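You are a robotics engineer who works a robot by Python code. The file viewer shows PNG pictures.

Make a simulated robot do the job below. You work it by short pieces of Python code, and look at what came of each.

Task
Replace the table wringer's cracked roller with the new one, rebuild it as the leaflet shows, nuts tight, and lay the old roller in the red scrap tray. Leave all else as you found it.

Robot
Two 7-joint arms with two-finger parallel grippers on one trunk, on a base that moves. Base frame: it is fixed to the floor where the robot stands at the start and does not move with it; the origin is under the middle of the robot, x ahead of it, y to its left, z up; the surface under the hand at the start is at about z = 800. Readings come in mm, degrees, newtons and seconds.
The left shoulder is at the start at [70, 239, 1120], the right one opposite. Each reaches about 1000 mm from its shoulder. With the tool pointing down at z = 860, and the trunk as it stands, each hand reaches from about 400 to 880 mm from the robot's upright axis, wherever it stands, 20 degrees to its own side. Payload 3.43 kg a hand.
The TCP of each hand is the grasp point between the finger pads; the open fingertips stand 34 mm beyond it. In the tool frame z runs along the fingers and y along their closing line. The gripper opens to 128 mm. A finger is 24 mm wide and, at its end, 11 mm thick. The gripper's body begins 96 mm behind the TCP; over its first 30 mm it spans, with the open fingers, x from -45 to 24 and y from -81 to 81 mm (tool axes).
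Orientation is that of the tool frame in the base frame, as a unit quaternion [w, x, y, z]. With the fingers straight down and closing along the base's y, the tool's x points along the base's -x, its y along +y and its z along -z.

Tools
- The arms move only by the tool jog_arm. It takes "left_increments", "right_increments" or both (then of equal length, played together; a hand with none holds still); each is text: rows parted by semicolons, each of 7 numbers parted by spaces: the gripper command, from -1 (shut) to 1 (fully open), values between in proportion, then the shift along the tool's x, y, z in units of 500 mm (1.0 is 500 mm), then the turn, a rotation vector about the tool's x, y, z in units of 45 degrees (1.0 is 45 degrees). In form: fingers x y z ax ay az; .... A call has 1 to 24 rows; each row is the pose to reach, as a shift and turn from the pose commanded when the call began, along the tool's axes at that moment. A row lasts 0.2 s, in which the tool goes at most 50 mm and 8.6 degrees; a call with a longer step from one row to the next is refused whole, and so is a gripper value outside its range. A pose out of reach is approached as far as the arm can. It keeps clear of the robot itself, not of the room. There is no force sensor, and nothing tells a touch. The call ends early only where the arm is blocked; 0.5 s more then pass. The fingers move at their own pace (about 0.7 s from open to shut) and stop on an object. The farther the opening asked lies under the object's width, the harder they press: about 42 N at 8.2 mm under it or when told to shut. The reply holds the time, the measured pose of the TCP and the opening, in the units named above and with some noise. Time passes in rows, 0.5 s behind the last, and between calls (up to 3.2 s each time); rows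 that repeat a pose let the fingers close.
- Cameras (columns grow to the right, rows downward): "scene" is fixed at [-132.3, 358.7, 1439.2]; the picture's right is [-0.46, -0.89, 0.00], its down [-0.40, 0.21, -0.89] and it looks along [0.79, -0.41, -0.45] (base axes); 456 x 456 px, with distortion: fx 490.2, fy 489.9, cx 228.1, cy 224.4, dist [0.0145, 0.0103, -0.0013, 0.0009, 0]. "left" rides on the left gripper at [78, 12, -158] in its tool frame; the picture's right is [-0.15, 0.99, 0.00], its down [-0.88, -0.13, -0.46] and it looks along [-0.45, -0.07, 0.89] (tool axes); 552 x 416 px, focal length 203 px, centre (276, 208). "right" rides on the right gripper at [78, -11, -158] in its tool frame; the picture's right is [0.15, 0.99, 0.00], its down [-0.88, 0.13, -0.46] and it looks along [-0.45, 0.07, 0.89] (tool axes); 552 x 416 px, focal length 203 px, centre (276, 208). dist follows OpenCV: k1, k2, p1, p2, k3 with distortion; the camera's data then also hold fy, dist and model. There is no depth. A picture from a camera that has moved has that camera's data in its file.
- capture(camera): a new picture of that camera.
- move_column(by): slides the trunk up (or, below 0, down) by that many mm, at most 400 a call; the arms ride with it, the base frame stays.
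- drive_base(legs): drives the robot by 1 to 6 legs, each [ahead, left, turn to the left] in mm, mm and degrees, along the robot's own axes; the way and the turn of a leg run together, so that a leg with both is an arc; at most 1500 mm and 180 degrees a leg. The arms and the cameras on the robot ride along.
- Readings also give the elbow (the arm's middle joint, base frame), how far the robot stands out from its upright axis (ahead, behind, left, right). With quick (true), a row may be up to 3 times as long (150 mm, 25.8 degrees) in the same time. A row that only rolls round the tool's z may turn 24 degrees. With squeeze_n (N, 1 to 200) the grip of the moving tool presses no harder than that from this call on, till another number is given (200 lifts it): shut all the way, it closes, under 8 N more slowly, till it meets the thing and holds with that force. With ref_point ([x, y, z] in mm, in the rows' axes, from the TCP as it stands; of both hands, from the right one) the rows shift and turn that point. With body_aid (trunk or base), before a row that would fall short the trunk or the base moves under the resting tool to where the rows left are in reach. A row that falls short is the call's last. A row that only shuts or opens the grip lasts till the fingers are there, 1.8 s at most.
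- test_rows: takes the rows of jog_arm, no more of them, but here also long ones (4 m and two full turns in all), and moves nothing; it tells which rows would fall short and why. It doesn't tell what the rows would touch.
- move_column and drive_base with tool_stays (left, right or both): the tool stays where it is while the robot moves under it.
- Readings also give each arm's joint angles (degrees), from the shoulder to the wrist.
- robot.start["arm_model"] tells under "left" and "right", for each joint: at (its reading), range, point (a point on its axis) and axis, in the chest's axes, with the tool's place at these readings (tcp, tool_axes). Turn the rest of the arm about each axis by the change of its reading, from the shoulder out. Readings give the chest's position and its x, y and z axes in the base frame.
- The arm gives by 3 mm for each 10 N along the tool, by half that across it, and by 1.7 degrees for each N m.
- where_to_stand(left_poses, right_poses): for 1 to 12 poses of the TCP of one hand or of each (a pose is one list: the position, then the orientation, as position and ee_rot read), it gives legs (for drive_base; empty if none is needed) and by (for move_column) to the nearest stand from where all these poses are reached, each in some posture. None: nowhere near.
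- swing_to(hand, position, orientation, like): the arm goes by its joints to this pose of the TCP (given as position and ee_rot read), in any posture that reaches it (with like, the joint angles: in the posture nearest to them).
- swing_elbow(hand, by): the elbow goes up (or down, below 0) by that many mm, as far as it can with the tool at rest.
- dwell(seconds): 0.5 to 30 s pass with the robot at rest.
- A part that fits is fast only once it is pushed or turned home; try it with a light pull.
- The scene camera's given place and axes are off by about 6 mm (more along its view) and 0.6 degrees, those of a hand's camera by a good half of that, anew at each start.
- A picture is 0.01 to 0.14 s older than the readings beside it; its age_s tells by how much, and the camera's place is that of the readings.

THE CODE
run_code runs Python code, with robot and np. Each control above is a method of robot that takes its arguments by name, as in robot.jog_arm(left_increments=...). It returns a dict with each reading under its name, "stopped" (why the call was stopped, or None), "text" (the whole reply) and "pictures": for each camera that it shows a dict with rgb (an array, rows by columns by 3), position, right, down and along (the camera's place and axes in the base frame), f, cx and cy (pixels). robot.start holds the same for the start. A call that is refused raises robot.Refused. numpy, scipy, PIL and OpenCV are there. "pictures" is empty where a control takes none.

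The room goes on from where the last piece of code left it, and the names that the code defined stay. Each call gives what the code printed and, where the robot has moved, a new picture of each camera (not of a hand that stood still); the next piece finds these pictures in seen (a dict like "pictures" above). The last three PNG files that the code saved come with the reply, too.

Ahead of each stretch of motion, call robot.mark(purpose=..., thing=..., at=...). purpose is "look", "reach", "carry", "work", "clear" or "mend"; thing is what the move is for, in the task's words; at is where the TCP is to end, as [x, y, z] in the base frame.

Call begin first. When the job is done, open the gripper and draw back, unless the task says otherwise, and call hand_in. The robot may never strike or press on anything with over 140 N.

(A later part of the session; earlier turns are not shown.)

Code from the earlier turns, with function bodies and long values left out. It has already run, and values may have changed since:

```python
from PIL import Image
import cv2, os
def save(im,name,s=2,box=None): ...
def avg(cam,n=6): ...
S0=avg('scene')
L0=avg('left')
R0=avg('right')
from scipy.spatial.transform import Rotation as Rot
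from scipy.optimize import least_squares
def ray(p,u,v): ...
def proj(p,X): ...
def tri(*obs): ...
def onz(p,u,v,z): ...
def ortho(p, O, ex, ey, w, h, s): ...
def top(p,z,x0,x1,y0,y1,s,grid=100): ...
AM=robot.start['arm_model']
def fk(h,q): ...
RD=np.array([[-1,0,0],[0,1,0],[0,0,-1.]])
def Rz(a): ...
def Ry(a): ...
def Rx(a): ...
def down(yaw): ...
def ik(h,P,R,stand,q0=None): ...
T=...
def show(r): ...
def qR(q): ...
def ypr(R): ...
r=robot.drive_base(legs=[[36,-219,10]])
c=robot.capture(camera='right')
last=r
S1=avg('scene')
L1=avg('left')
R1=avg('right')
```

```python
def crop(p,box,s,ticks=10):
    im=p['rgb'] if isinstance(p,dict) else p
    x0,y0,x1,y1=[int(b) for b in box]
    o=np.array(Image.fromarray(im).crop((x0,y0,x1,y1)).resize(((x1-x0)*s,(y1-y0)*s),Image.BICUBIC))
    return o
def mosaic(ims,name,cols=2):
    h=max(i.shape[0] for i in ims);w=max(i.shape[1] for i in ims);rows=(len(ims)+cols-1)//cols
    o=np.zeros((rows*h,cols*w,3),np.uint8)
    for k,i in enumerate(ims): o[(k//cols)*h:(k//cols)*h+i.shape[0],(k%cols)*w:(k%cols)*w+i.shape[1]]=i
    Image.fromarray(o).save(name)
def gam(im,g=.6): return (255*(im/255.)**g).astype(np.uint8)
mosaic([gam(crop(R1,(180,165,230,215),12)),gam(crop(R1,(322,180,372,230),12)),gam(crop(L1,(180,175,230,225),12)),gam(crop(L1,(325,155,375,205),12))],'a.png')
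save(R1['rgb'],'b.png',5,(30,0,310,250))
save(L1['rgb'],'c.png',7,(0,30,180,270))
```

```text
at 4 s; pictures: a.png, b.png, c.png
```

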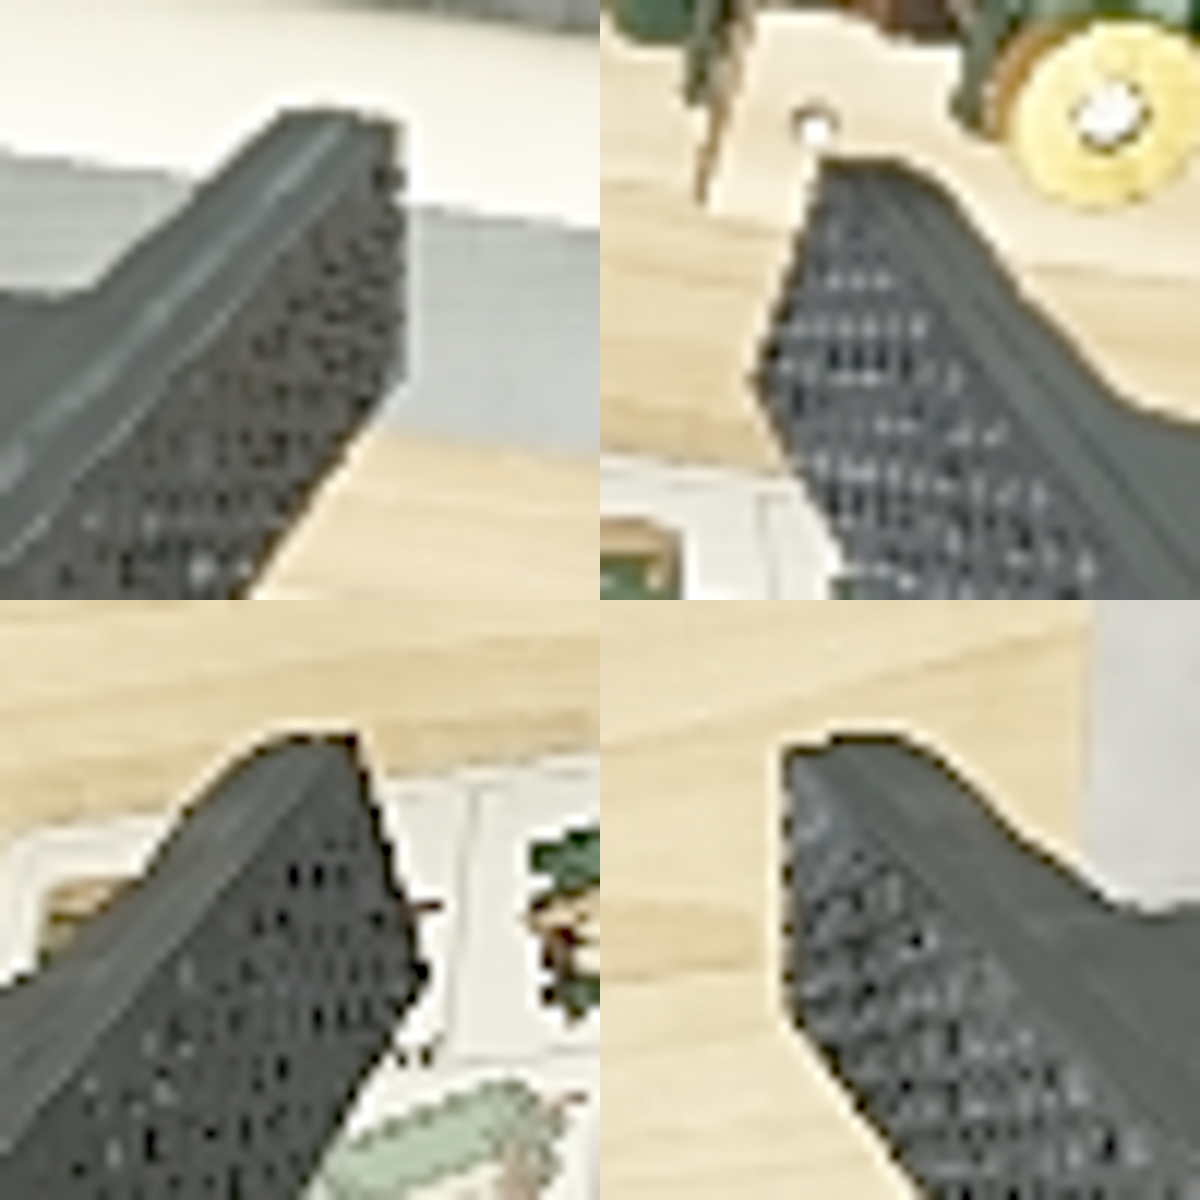

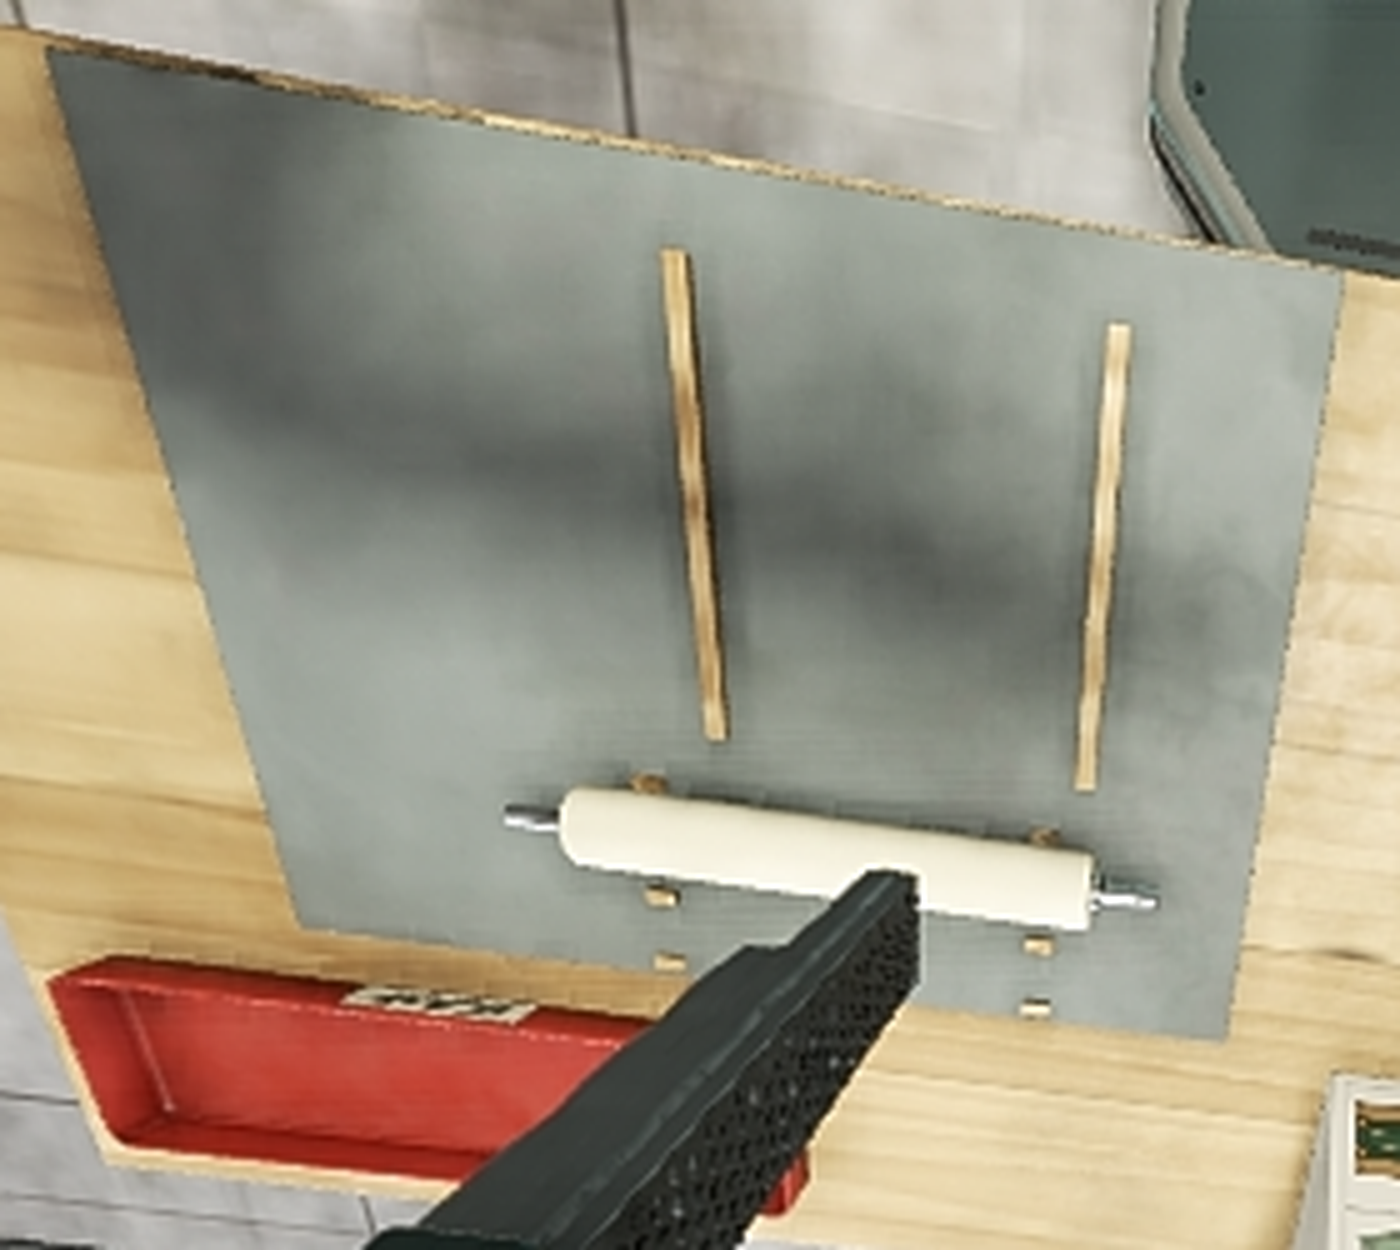

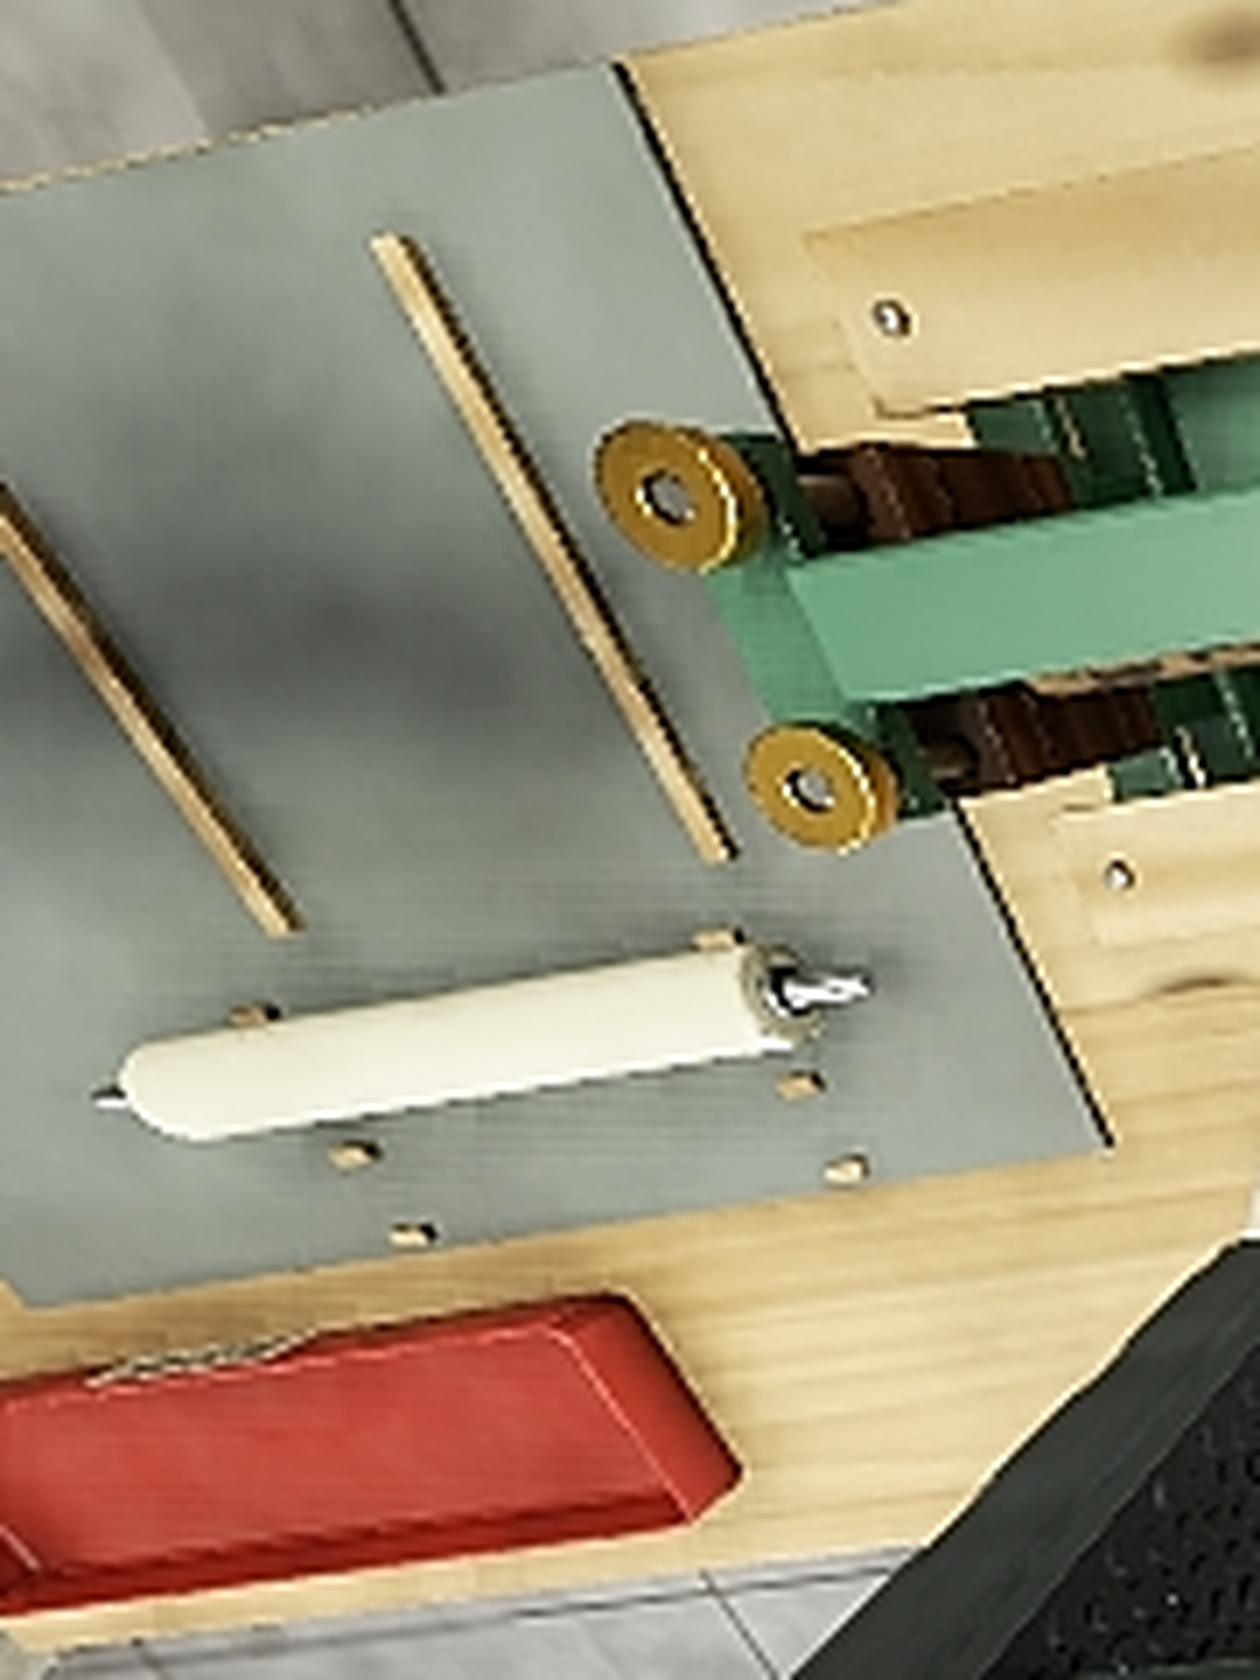

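```python
V={};OBS=[];FOBS=[]
def addview(name,p,cam,r=None):
    q=dict(p);q['cam']=cam
    if r is not None and cam!='scene': q['tp']=np.array(r[cam+'_position']);q['tR']=qR(r[cam+'_ee_rot']);q['w']=r[cam+'_grip_width']
    V[name]=q
addview('S',S0,'scene');addview('L0',L0,'left',robot.start);addview('R0',R0,'right',robot.start);addview('L1',L1,'left',last);addview('R1',R1,'right',last)
def camR(p):
    M=np.stack([p['right'],p['down'],p['along']],1);u,s,vt=np.linalg.svd(M);return u@vt
MNT={}
def mounts():
    for cam in('left','right'):
        vs=[v for v in V.values() if v['cam']==cam and 'tp' in v]
        MNT[cam]=(np.mean([v['tR'].T@(v['position']-v['tp']) for v in vs],0),Rot.from_matrix([v['tR'].T@camR(v) for v in vs]).mean().as_matrix())
mounts();print(MNT['left'][0],MNT['right'][0])
def ob(view,s,off,sig=.4,**pts):
    for k,(u,v) in pts.items(): OBS.append((view,k,off[0]+u/s,off[1]+v/s,sig))
ob('S',5,(90,190),LF=(120,375),LN=(220,463),RF=(897,103),RN=(1020,163),pinRN=(1087,470))
ob('S',5,(70,240),pinLN=(425,594))
ob('S',6,(270,160),sig=.6,matFR=(735,267),ch2d=(474,373),ch2a=(660,455),ch1a=(333,607))
ob('R0',10,(270,160),RN=(254,306),RF=(245,733))
ob('R0',4.5,(260,90),LF=(1214,621),pinRN=(134,219),pinLN=(1037,193))
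ob('R0',5,(0,60),sig=.6,matFR=(230,925),matFL=(1198,898),matNL=(1083,66),ch1d=(981,897),ch2c=(566,846),ch2a=(514,735),r1n=(845,175),r2n=(354,195),r2f=(565,684))
ob('L0',4,(0,0),LN=(685,241),LF=(802,492),pinRN=(79,463),pinLN=(758,149),pinLF=(934,578),pinRF=(348,786))
ob('L0',8,(0,170),sig=.6,matFL=(957,487),ch1c=(580,476),ch1d=(663,566),ch2c=(127,630),ch2d=(220,708))
ob('L1',5,(70,20),LN=(1140,219),LF=(1160,460),RN=(127,405),RF=(230,612),pinLN=(1101,121),pinLF=(1143,566),pinRN=(287,276),pinRF=(449,675))
ob('L1',7,(0,30),sig=.6,matNL=(614,64),matFL=(1103,1145),matFR=(30,1306),ch1c=(796,1085),ch1d=(842,1171),ch2c=(350,1155),ch2d=(410,1235),ch1a=(715,939),ch2a=(250,1017),r1n=(384,238),r1f=(715,862),r2f=(280,934))
ob('R1',6,(315,90),RN=(378,378),RF=(296,595),LF=(1286,736),pinRN=(282,171),pinLN=(1157,315),pinRF=(149,602),pinLF=(907,707))
ob('R1',5,(30,0),sig=.6,matNL=(1343,270),matFL=(1228,1040),matFR=(300,926),ch1c=(1038,946),ch1d=(1035,1009),ch2c=(660,897),ch2d=(669,962),ch2a=(648,782),ch1a=(1044,835),r1n=(1120,325),r1f=(1085,790),r2n=(673,251),r2f=(715,740))
# finger corner obs: cam, sx, sy, halfopen, u, v
FOBS=[('right',1,-1,63.9,180+403/12,165+120/12),('right',-1,-1,63.9,180+407/12,165+382/12),('right',1,1,63.9,322+218/12,180+160/12),('right',-1,1,63.9,322+152/12,180+380/12),
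('left',1,-1,64,180+357/12,175+133/12),('left',-1,-1,64,180+430/12,175+380/12),('left',1,1,64,325+180/12,155+147/12),('left',-1,1,64,325+183/12,155+412/12)]
CAL={c:np.zeros(6) for c in('left','right','scene')};PT={};VD={}
def corr(p,c=None,d=None):
    c=CAL[p['cam']] if c is None else c
    R=camR(p);pos=p['position']+R@c[:3];R=R@Rot.from_rotvec(np.radians(c[3:])).as_matrix()
    if d is not None:
        pos=pos+d[:3];R=Rot.from_rotvec(np.radians(d[3:])).as_matrix()@R
    q=dict(p);q.update(position=pos,right=R[:,0],down=R[:,1],along=R[:,2]);return q
def toolcam(cam,c=None):
    t,R=MNT[cam];return corr(dict(cam=cam,position=t,right=R[:,0],down=R[:,1],along=R[:,2],f=202.9,cx=276.,cy=208.),c)
def C(name): return corr(V[name],None,VD.get(name))
EXTRA=[]
def bundle(verbose=True):
    global FW
    names=sorted({o[1] for o in OBS if sum(1 for k in OBS if k[1]==o[1])>1});vs=sorted({o[0] for o in OBS if o[0]!='S'})
    for n in names:
        if n not in PT: PT[n]=tri(*[(C(o[0]),o[2],o[3]) for o in OBS if o[1]==n])[0]
    x0=np.concatenate([CAL['left'],CAL['right'],CAL['scene'],[11,34]]+[PT[n] for n in names]+[VD.get(v,np.zeros(6)) for v in vs])
    byv={v:[o for o in OBS if o[0]==v and o[1] in names] for v in vs+['S']}
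    def un(x):
        cal=dict(left=x[:6],right=x[6:12],scene=x[12:18]);k=20+3*len(names)
        return cal,x[18:20],dict(zip(names,x[20:k].reshape(-1,3))),dict(zip(vs,x[k:].reshape(-1,6)))
    def f(x,det=False):
        cal,fw,pt,vd=un(x);res=[];D=[]
        for v,os_ in byv.items():
            if not os_: continue
            p=corr(V[v],cal[V[v]['cam']],vd.get(v))
            e=np.atleast_2d(proj(p,[pt[o[1]] for o in os_]))-np.array([[o[2],o[3]] for o in os_])
            res.append((e/np.array([o[4] for o in os_])[:,None]).ravel());D+=[(v,o[1],ee) for o,ee in zip(os_,e)]
        tc={c:toolcam(c,cal[c]) for c in('left','right')}
        for cam,sx,sy,ho,u,v in FOBS:
            e=proj(tc[cam],[sx*fw[0],sy*ho,fw[1]])-[u,v];res.append(e/.4);D.append((cam,'f',e))
        for c in('left','right'): res.append(cal[c]/[3,3,3,.35,.35,.35])
        res.append(cal['scene']/[6,6,9,.6,.6,.6]);res.append([(fw[1]-34)/.7])
        for v in vs: res.append(vd[v]/[.4,.4,.4,.08,.08,.08])
        for g in EXTRA: res.append(np.atleast_1d(g(pt)))
        return D if det else np.concatenate(res)
    s=least_squares(f,x0,loss='soft_l1',f_scale=2,x_scale='jac')
    cal,FW,pt,vd=un(s.x);CAL.update(cal);PT.update(pt);VD.update(vd)
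    cov=np.linalg.inv(s.jac.T@s.jac);sd=np.sqrt(np.diag(cov))
    if verbose:
        print('cost',s.cost,len(s.fun),'FW',FW)
        for i,c in enumerate(('left','right','scene')):print(c,np.round(CAL[c],2).tolist(),np.round(sd[6*i:6*i+6],2).tolist())
        for i,n in enumerate(names):
            if verbose is True or n in verbose: print(n,PT[n],sd[20+3*i:23+3*i])
        print([(a,b,e.round(1).tolist()) for a,b,e in f(s.x,True) if np.abs(e).max()>.9])
bundle()
```

```text
[  77.8   13.1 -159.2] [  76.6  -12.4 -158.4]
cost 21.337359912377856 209 FW [11.3 33.8]
left [0.31, 2.97, 5.87, 0.03, -0.32, 0.01] [0.61, 0.74, 0.86, 0.19, 0.15, 0.1]
right [-0.39, -4.12, -1.23, 0.19, 0.14, 0.12] [0.62, 0.83, 0.87, 0.2, 0.14, 0.1]
scene [6.39, 1.67, 3.84, 0.23, 0.22, 0.12] [2.39, 3.3, 2.49, 0.22, 0.15, 0.22]
LF [ 518.   206.4 1043.7] [0.6 0.6 1.3]
LN [ 455.   195.2 1044.1] [0.6 0.6 1.3]
RF [ 573.3 -109.1 1042.6] [0.7 0.6 1.2]
RN [ 510.4 -120.1 1043.2] [0.6 0.6 1.2]
ch1a [ 678.  -348.6  809.4] [1.9 1.9 2.8]
ch1c [ 744.  -336.4  809.4] [1.9 2.1 3. ]
ch1d [ 784.8 -328.8  809.8] [2.  1.9 2.9]
ch2a [ 717.2 -563.9  808.9] [2.2 2.7 3.5]
ch2c [ 783.4 -552.5  808.6] [2.2 2.7 3.4]
ch2d [ 824.3 -545.6  807.6] [2.4 2.7 3.4]
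matFL [ 771.3 -208.9  804. ] [1.9 1.6 2.8]
matFR [ 874.1 -762.4  798.5] [3.5 4.6 4.6]
matNL [ 381.6 -280.8  802.1] [1.6 1.5 3.2]
pinLF [562.9 214.  934.7] [0.9 0.8 1.8]
pinLN [409.3 187.5 934.7] [0.9 0.8 1.4]
pinRF [ 618.  -100.4  933.9] [1.  1.  1.5]
pinRN [ 465.  -127.7  934.6] [0.9 0.8 1.4]
r1f [ 644.5 -332.9  814.3] [1.8 2.  3.6]
r1n [ 433.7 -371.3  812.7] [1.5 1.8 3.3]
r2f [ 680.4 -528.8  813.1] [2.1 2.8 3.9]
r2n [ 469.8 -568.6  810.9] [1.7 3.5 5.3]
[]
at 4 s; pictures: none, as the robot has not moved
```

```python
for n,v in V.items():
    if 'tp' in v: print(n,np.round(v['tR'].T@(v['position']-v['tp']),2).tolist(),np.round((v['tR'].T@camR(v)).T,4).tolist())
def setW():
    global WO,WY,WR
    WO=np.mean([PT[n] for n in('LN','LF','RN','RF')],0);WO[2]=0
    d=PT['LN']+PT['LF']-PT['RN']-PT['RF'];WY=np.degrees(np.arctan2(-d[0],d[1]));WR=Rz(WY)
setW();print(WO,WY)
def W(a,b,z): return WO+WR@np.array([a,b,z],float)   # a: away from robot, b: to the left
def toW(X): return (np.array(X)-WO)@WR
for n in PT: print(n,toW(PT[n]))
def box(a0,a1,b0,b1,z0,z1,F=None):
    F=F or W
    c=[[F(a,b,z) for a,b in((a0,b0),(a1,b0),(a1,b1),(a0,b1),(a0,b0))] for z in(z0,z1)]
    return [np.array(c[0]),np.array(c[1])]+[np.array([c[0][i],c[1][i]]) for i in range(4)]
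def circ(a,b,z,r,F=None):
    F=F or W
    return [np.array([F(a+r*np.cos(t),b+r*np.sin(t),z) for t in np.linspace(0,2*np.pi,37)])]
def circb(a,b,z,r,F=None):
    F=F or W
    return [np.array([F(a+r*np.cos(t),b,z+r*np.sin(t)) for t in np.linspace(0,2*np.pi,37)])]
def over(p,lines,ctr,half,s,g=.7,col=(255,0,255)):
    c=proj(p,ctr) if len(ctr)==3 else ctr
    hx,hy=(half,half) if np.isscalar(half) else half
    b=(int(c[0]-hx),int(c[1]-hy),int(c[0]-hx)+2*hx,int(c[1]-hy)+2*hy)
    im=gam(crop(p,b,s),g).copy()
    for l in lines:
        uv=(np.atleast_2d(proj(p,l))-b[:2])*s
        if np.abs(uv).max()<2e4: cv2.polylines(im,[np.round((uv-.5)*16).astype(np.int32)],False,col,1,cv2.LINE_AA,4)
    print('box',b,'s',s)
    return im
def model(zn=1043.3,zp=1031.3,zb=1039,zpb=1021.3,zt=994,zm=976):
    L=[]
    for sb in(-1,1):
        for sa in(-1,1): L+=circ(32*sa,160*sb,zn,15)+circ(32*sa,160*sb,zp,15)
        L+=box(-44,44,160*sb-12,160*sb+12,zpb,zp)+box(-44,44,160*sb-12,160*sb+12,zm,zt)
    L+=box(-15,15,-148,148,zb-15,zb)
    return L
M=model()
mosaic([over(C('S'),M,W(0,160,1015),35,10),over(C('S'),M,W(0,-160,1015),35,10),over(C('R0'),M,W(0,160,1015),50,7),over(C('R1'),M,W(0,-160,1015),35,10)],'a.png')
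```

```text
L0 [78.17, 12.44, -159.73] [[-0.1479, 0.989, -0.0019], [-0.8813, -0.1327, -0.4535], [-0.4487, -0.0654, 0.8913]]
R0 [76.52, -12.22, -159.12] [[0.1454, 0.9894, -0.0012], [-0.8807, 0.1289, -0.4559], [-0.4509, 0.0674, 0.89]]
L1 [77.38, 13.78, -158.6] [[-0.1484, 0.9889, -0.0009], [-0.8814, -0.1327, -0.4533], [-0.4484, -0.0665, 0.8913]]
R1 [76.66, -12.63, -157.65] [[0.1459, 0.9893, -0.0005], [-0.8806, 0.1296, -0.4558], [-0.4509, 0.0669, 0.8901]]
[514.2  43.1   0. ] 9.95464443735775
LF [  32.   160.2 1043.7]
LN [ -32.   160.  1044.1]
RF [  31.9 -160.1 1042.6]
RN [ -31.9 -160.1 1043.2]
ch1a [  93.7 -414.1  809.4]
ch1c [ 160.7 -413.5  809.4]
ch1d [ 202.3 -413.   809.8]
ch2a [  95.1 -632.9  808.9]
ch2c [ 162.2 -633.2  808.6]
ch2d [ 203.7 -633.4  807.6]
matFL [ 209.7 -292.6  804. ]
matFR [ 215.2 -855.6  798.5]
matNL [-186.6 -296.1  802.1]
pinLF [ 77.6 159.9 934.7]
pinLN [-78.3 160.4 934.7]
pinRF [  77.4 -159.2  933.9]
pinRN [ -77.9 -159.7  934.6]
r1f [  63.3 -392.8  814.3]
r1n [-150.9 -394.2  812.7]
r2f [  64.8 -592.   813.1]
r2n [-149.5 -594.8  810.9]
box (90, 254, 160, 324) s 10
box (245, 195, 315, 265) s 10
box (469, 147, 569, 247) s 7
box (329, 132, 399, 202) s 10
at 4 s; pictures: a.png
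```

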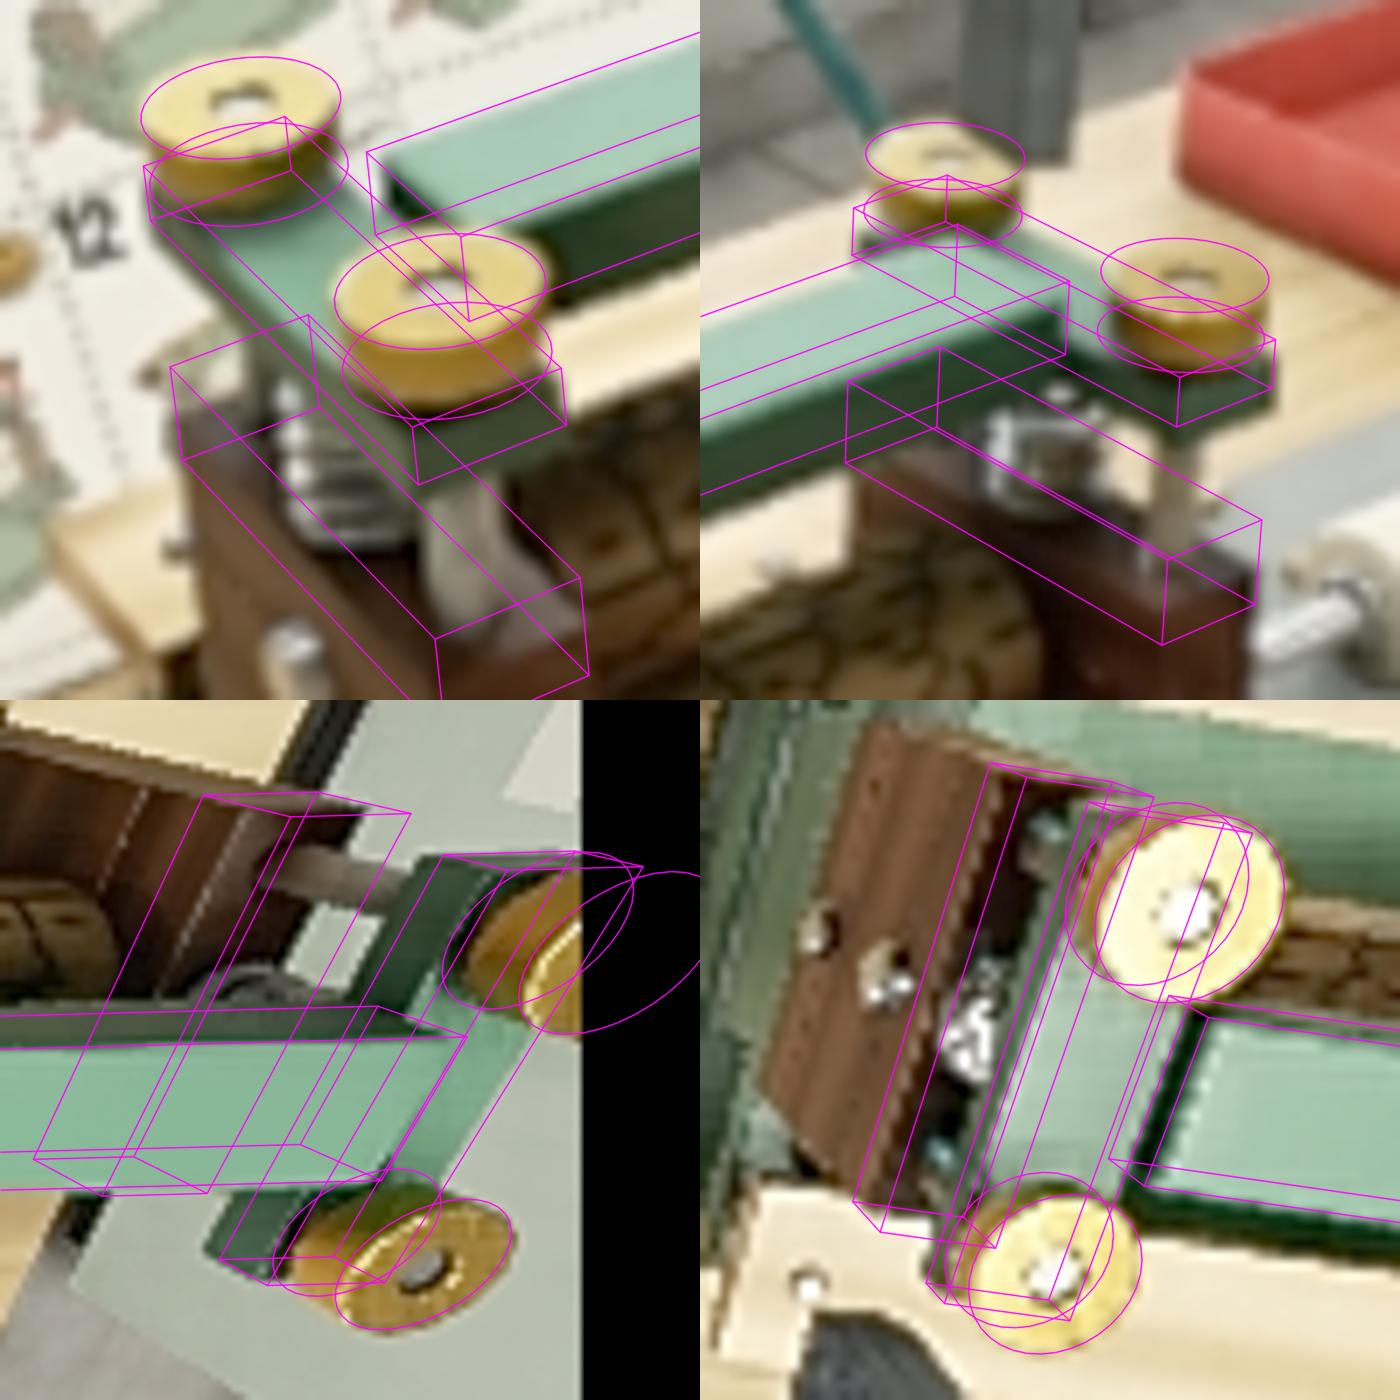

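```python
def triW(*o):
    X,e=tri(*[(C(a),u,v) for a,u,v in o]);return toW(X),e
print('beam RN',triW(('S',281,225),('R1',379.5,164),('L1',112.9,111.1)))
print('beam RF',triW(('S',269.5,218.5),('R1',373.5,180.5),('L1',121.4,130.4)))
print('beam LF',triW(('S',128.3,270.5),('R0',520.4,215.6),('L0',742/4,450/4),('R1',315+1265/6,90+675/6)))
print('beam LN',triW(('R0',531.9,195.1),('L0',697/4,337/4),('R1',315+1330/6,90+588/6)))
def onb(p,u,v,b):
    o,d=ray(p,u,v);o=toW(o);d=d@WR;return o+d*(b-o[1])/d[1]
def ona(p,u,v,a):
    o,d=ray(p,u,v);o=toW(o);d=d@WR;return o+d*(a-o[0])/d[0]
S=C('S');addview('S1',S1,'scene')
print('journal L',onb(S,70+245/5,240+403/5,177),ona(S,70+245/5,240+403/5,0))
print('crank',ona(S,70+262/5,240+510/5,0))
print('seam',ona(S,70+322/5,240+470/5,-44),ona(S,70+398/5,240+443/5,-44),'top',ona(S,70+318/5,240+405/5,-44),ona(S,70+392/5,240+378/5,-44))
M=[]
for sb in(-1,1):
    for sa in(-1,1): M+=circ(32*sa,160*sb,1043.6,14.5)+circ(32*sa,160*sb,1033.6,14.5)
    M+=box(-44,44,160*sb-12,160*sb+12,1019.6,1029.6)+box(-44,44,160*sb-12,160*sb+12,971,986)+circ(0,160*sb,986,12)
M+=box(-15,15,-146,146,1021.6,1037.6)
mosaic([over(C('S1'),M,W(0,160,1005),35,10),over(C('S'),M,W(0,-160,1005),35,10),over(C('R0'),M,W(0,160,1015),50,7),over(C('L0'),M,W(0,160,1015),50,7)],'a.png')
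```

```text
beam RN (array([ -14.4, -146.3, 1035.2]), array([-0.1,  0.1,  0.1, -0.3, -0.1,  0.3]))
beam RF (array([  15.6, -146.1, 1036.5]), array([ 0.2,  0.3,  0.2,  0.1, -0.1,  0.3]))
beam LF (array([  15.4,  146.3, 1037.3]), array([-0.7, -0.8,  0.3, -0.3, -0.1, -0.4, -1. , -0.3]))
beam LN (array([ -13.7,  148.1, 1035.8]), array([ 0.6, -0. , -0. ,  0.3, -0.6, -0.5]))
journal L [ -1.4 177.  965.4] [  0.  176.4 964.3]
crank [  0.  175.2 921.7]
seam [-44.  173.3 965.1] [-44.  147.9 962.7] top [-44.  172.4 988.6] [-44. 148. 987.]
box (91, 259, 161, 329) s 10
box (245, 199, 315, 269) s 10
box (469, 147, 569, 247) s 7
box (146, 44, 246, 144) s 7
at 4 s; pictures: a.png
```

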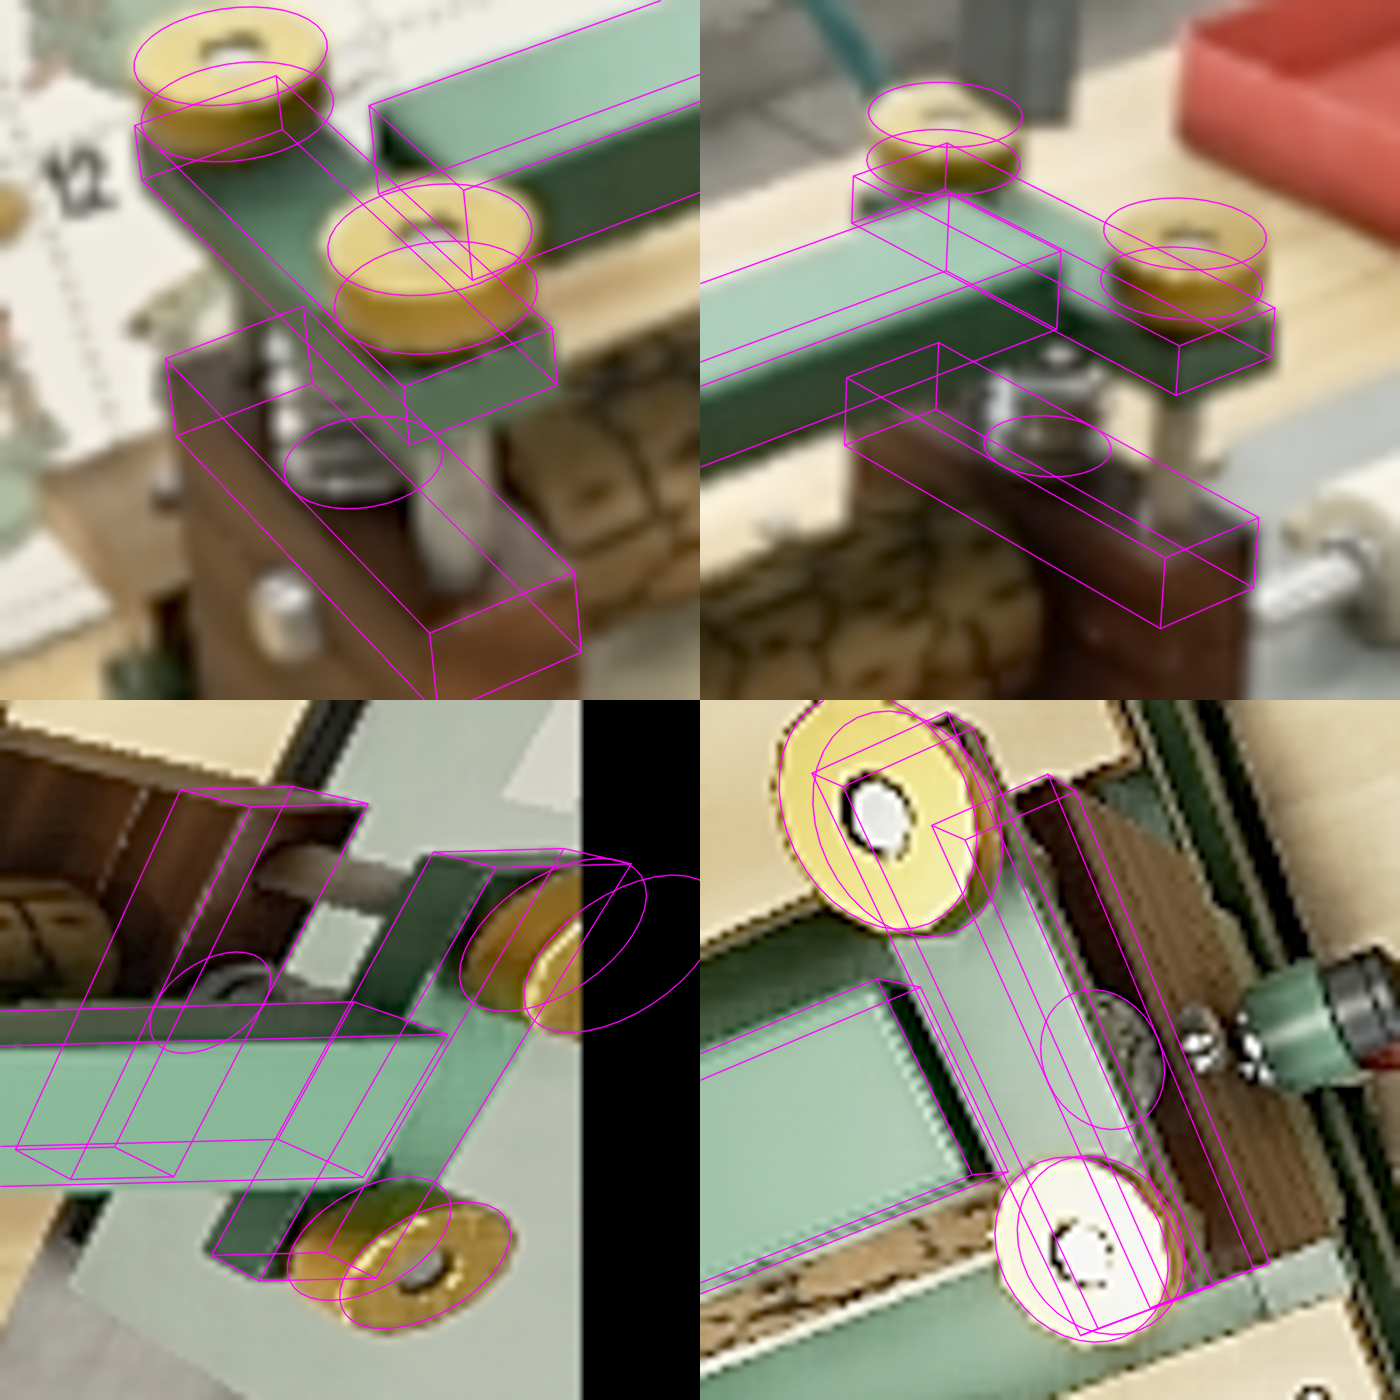

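```python
CMD={}
def sync(h,r,yaw=None,w=None):
    R=qR(r[h+'_ee_rot']);y=ypr(R)[0]
    if yaw is not None: y=y+360*np.round((yaw-y)/360)
    CMD[h]=dict(p=np.array(r[h+'_position'],float),yaw=y,T=np.eye(3),w=CMD[h]['w'] if (w is None and h in CMD) else w)
sync('left',last,w=128);sync('right',last,w=128)
def PR(s): return s['T']@down(s['yaw'])
def ss(x): x=np.clip(x,0,1);return x*x*(3-2*x)
def path(h,pts,yaw=None,w=None,T=None,vmax=40,acc=14,blend=25,n=None,yf=(0,1),wf=(0,.6),start=None,ymax=22):
    s0=start or CMD[h];P=[s0['p']]+[np.array(p,float) for p in pts]
    D=[P[0]]
    for i in range(1,len(P)-1):
        a,b,c=P[i-1],P[i],P[i+1];bl=blend[i-1] if hasattr(blend,'__len__') else blend
        la,lc=np.linalg.norm(b-a),np.linalg.norm(c-b)
        A=b+(a-b)/la*min(bl,la*(.5 if i>1 else .9));Cc=b+(c-b)/lc*min(bl,lc*(.5 if i<len(P)-2 else .9))
        D+=[(1-t)**2*A+2*t*(1-t)*b+t*t*Cc for t in np.linspace(0,1,15)]
    D.append(P[-1]);D=np.array(D);cs=np.r_[0,np.cumsum(np.linalg.norm(np.diff(D,axis=0),axis=1))];L=cs[-1]
    yaw=s0['yaw'] if yaw is None else yaw;w=s0['w'] if w is None else w;T=s0['T'] if T is None else T
    v=min(vmax,np.sqrt(max(L,1e-6)*acc));ta=v/acc;tt=L/v+ta if L>1e-6 else 1
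    N=max(int(np.ceil(tt)),int(np.ceil(abs(yaw-s0['yaw'])/ymax*1.25/(yf[1]-yf[0]))),n or 1)
    def prof(t):
        if L<1e-6: return 0
        t=t*tt
        return .5*acc*t*t if t<ta else (L-.5*acc*(tt-t)**2 if t>tt-ta else .5*v*ta+v*(t-ta))
    def trap(x):
        x=np.clip(x,0,1);a=.2;vv=1/(1-a)
        return .5*vv*x*x/a if x<a else (1-.5*vv*(1-x)**2/a if x>1-a else vv*(x-a/2))
    rv=Rot.from_matrix(T@s0['T'].T).as_rotvec();out=[]
    for k in range(1,N+1):
        t=k/N;s=prof(t);fy=trap((t-yf[0])/(yf[1]-yf[0]))
        out.append(dict(p=np.array([np.interp(s,cs,D[:,j]) for j in range(3)]),yaw=s0['yaw']+(yaw-s0['yaw'])*fy,T=Rot.from_rotvec(rv*fy).as_matrix()@s0['T'],w=s0['w']+(w-s0['w'])*np.clip((t-wf[0])/(wf[1]-wf[0]),0,1)))
    return out
def hold(s,n=1,w=None):
    s=dict(s)
    if w is not None:s['w']=w
    return [dict(s) for i in range(n)]
def rows(h,pl):
    s0=CMD[h];R0_=PR(s0);o=[]
    for s in pl:
        d=R0_.T@(s['p']-s0['p'])/500
        if np.allclose(s['T'],s0['T']): rv=np.array([0,0,-(s['yaw']-s0['yaw'])])/45
        else: rv=np.degrees(Rot.from_matrix(R0_.T@PR(s)).as_rotvec())/45
        o.append(' '.join('%.6f'%x for x in [np.clip(s['w']/64-1,-1,1),*d,*rv]))
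    return '; '.join(o)
LOG=[]
def run(left=None,right=None,test=False,quiet=False,**kw):
    global last
    pl={h:list(p) for h,p in(('left',left),('right',right)) if p}
    n=max(len(p) for p in pl.values())
    for h in pl: pl[h]+=hold(pl[h][-1],n-len(pl[h]))
    if test:
        idx=np.unique(np.linspace(0,n-1,min(n,24)).round().astype(int))
        print(n,robot.test_rows(**{h+'_increments':rows(h,[pl[h][i] for i in idx]) for h in pl})['text']);return
    nch=int(np.ceil(n/24));sz=int(np.ceil(n/nch))
    for i in range(0,n,sz):
        q=False
        for h in pl:
            ps=[CMD[h]]+pl[h][i:i+sz]
            for a,b in zip(ps,ps[1:]):
                ang=np.degrees(Rot.from_matrix(PR(a).T@PR(b)).magnitude());d=np.linalg.norm(a['p']-b['p'])
                if d>49.5 or (ang>8.5 and (d>1e-3 or not np.allclose(a['T'],b['T']))): q=True
        k=dict(kw)
        if q and 'quick' not in k: k['quick']=True
        r=robot.jog_arm(**{h+'_increments':rows(h,pl[h][i:i+sz]) for h in pl},**k);last=r;LOG.append(r['text'])
        for h in pl: CMD[h]=dict(pl[h][i:i+sz][-1])
        if r['stopped']: print('STOPPED',r['text']);raise RuntimeError('stopped')
    if not quiet: rep(pl.keys())
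    return r
def rep(hs=('left','right')):
    r=last
    for h in hs:
        s=CMD[h];p=np.array(r[h+'_position']);e=np.degrees(Rot.from_matrix(qR(r[h+'_ee_rot'])@PR(s).T).as_rotvec())
        print(h,'t',r['clock'],'W',toW(p),'err',(p-s['p'])@WR,'yaw %.1f'%s['yaw'],'rerr',np.round(e@WR,2).tolist(),'w',r[h+'_grip_width'],'q',np.round(r[h+'_joint angles']).astype(int).tolist())
def snap(name,cams=('left','right'),n=4):
    for c in cams: addview(c[0].upper()+name,avg(c,n),c,last)
NUT=dict(LN=(-32,160),LF=(32,160),RN=(-32,-160),RF=(32,-160))
pL=path('left',[W(-32,160,1125),W(-32,160,1088)],yaw=-38,w=44,n=15,blend=30,yf=(0,.85))
pR=path('right',[W(32,-160,1125),W(32,-160,1088)],yaw=-232,w=44,n=15,blend=30,yf=(0,.92))
print(len(pL),len(pR));run(pL,pR,test=True)
```

```text
15 15
15 every row is in reach
at 4 s; pictures: scene
```

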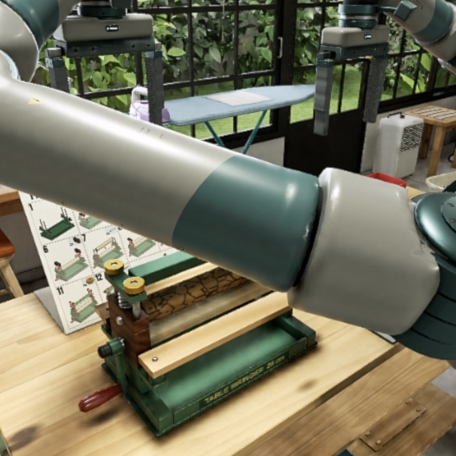

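```python
robot.mark(purpose='reach',thing='nuts (left near, right far)',at=W(32,-160,1072).tolist())
run(pL,pR);snap('2')
print(last['text'])
```

```text
left t 8.4 W [ -33.8  160.9 1087.9] err [-1.8  0.9 -0.1] yaw -38.0 rerr [-0.26, 0.01, -0.17] w 43.8 q [106, 65, -91, 126, -77, 97, -166]
right t 8.4 W [  30.7 -160.  1088.2] err [-1.3  0.   0.2] yaw -232.0 rerr [-0.21, 0.29, 0.05] w 44.0 q [128, 8, -123, 103, -54, 61, 136]
clock: 8.4
left_position: [453.1, 195.7, 1087.9]
left_ee_rot: [0.001, 0.327, 0.945, -0.002]
left_grip_width: 43.8
left_joint angles: [105.7, 64.9, -90.7, 126.1, -76.7, 96.7, -166.2]
left_elbow: [220.0, 435.5, 1277.4]
right_position: [572.1, -109.2, 1088.2]
right_ee_rot: [0.003, 0.899, -0.438, -0.001]
right_grip_width: 44.0
right_joint angles: [128.5, 7.8, -123.1, 103.4, -53.6, 60.7, 136.1]
right_elbow: [511.6, -408.3, 1473.9]
left joints allow a turn about the tool's z of: [0.0, -340.0]
right joints allow a turn about the tool's z of: [60.0, -320.0]
trunk travel left (down, up): [-701.0, 239.0]
robot x, y, heading: [55.0, -215.3, 9.7]
stands out: [597.0, 299.0, 687.0, 342.0]
chest position: [59.5, -211.8, 1222.8]
chest axes: [[0.985, 0.1726, -0.0037], [-0.1726, 0.985, -0.0016], [0.0033, 0.0022, 1.0]]
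at 8 s; pictures: scene, right, left
```

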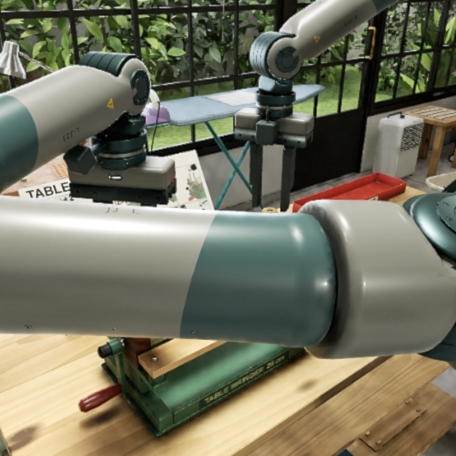

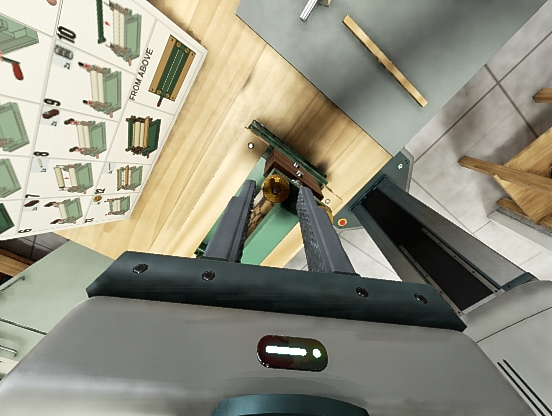

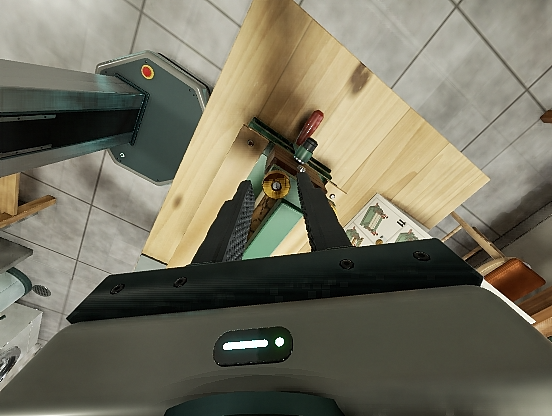

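```python
def nuts(z=1043.6):
    M=[]
    for a,b in NUT.values(): M+=circ(a,b,z,15)+circ(a,b,z,5)
    return M
def fing(name):
    v=V[name];tc=toolcam(v['cam']);ho=v['w']/2
    return [proj(tc,[[11.3,s*ho,34],[-11.3,s*ho,34]]) for s in(-1,1)]
M=nuts()+box(-15,15,-146,146,1021.6,1036.3)+[W(*x)[None].repeat(2,0)+[[0,0,0],[0,0,.5]] for x in [(78,160,934.6),(-78,160,934.6),(78,-160,934.6),(-78,-160,934.6)]]
mosaic([over(C('L2'),M,(290,175),50,8),over(C('R2'),M,(290,175),50,8)],'a.png')
print(fing('L2'),fing('R2'))
im=V['R2']['rgb'];Image.fromarray(np.rot90(crop(im,(0,0,215,245),6),-1)).save('b.png')
for n,v in V.items():
    if 'tp' in v: print(n,np.round(v['tR'].T@(v['position']-v['tp']),2).tolist())
```

```text
box (240, 125, 340, 225) s 8
box (240, 125, 340, 225) s 8
[array([[251.2, 180.2],
       [255.7, 200.9]]), array([[295.8, 173.7],
       [298.2, 195.1]])] [array([[256.6, 181.2],
       [254.3, 201.6]]), array([[300.1, 187.1],
       [295.8, 207. ]])]
L0 [78.17, 12.44, -159.73]
R0 [76.52, -12.22, -159.12]
L1 [77.38, 13.78, -158.6]
R1 [76.66, -12.63, -157.65]
L2 [78.84, 13.06, -160.29]
R2 [78.65, -11.71, -159.31]
at 8 s; pictures: a.png, b.png
```

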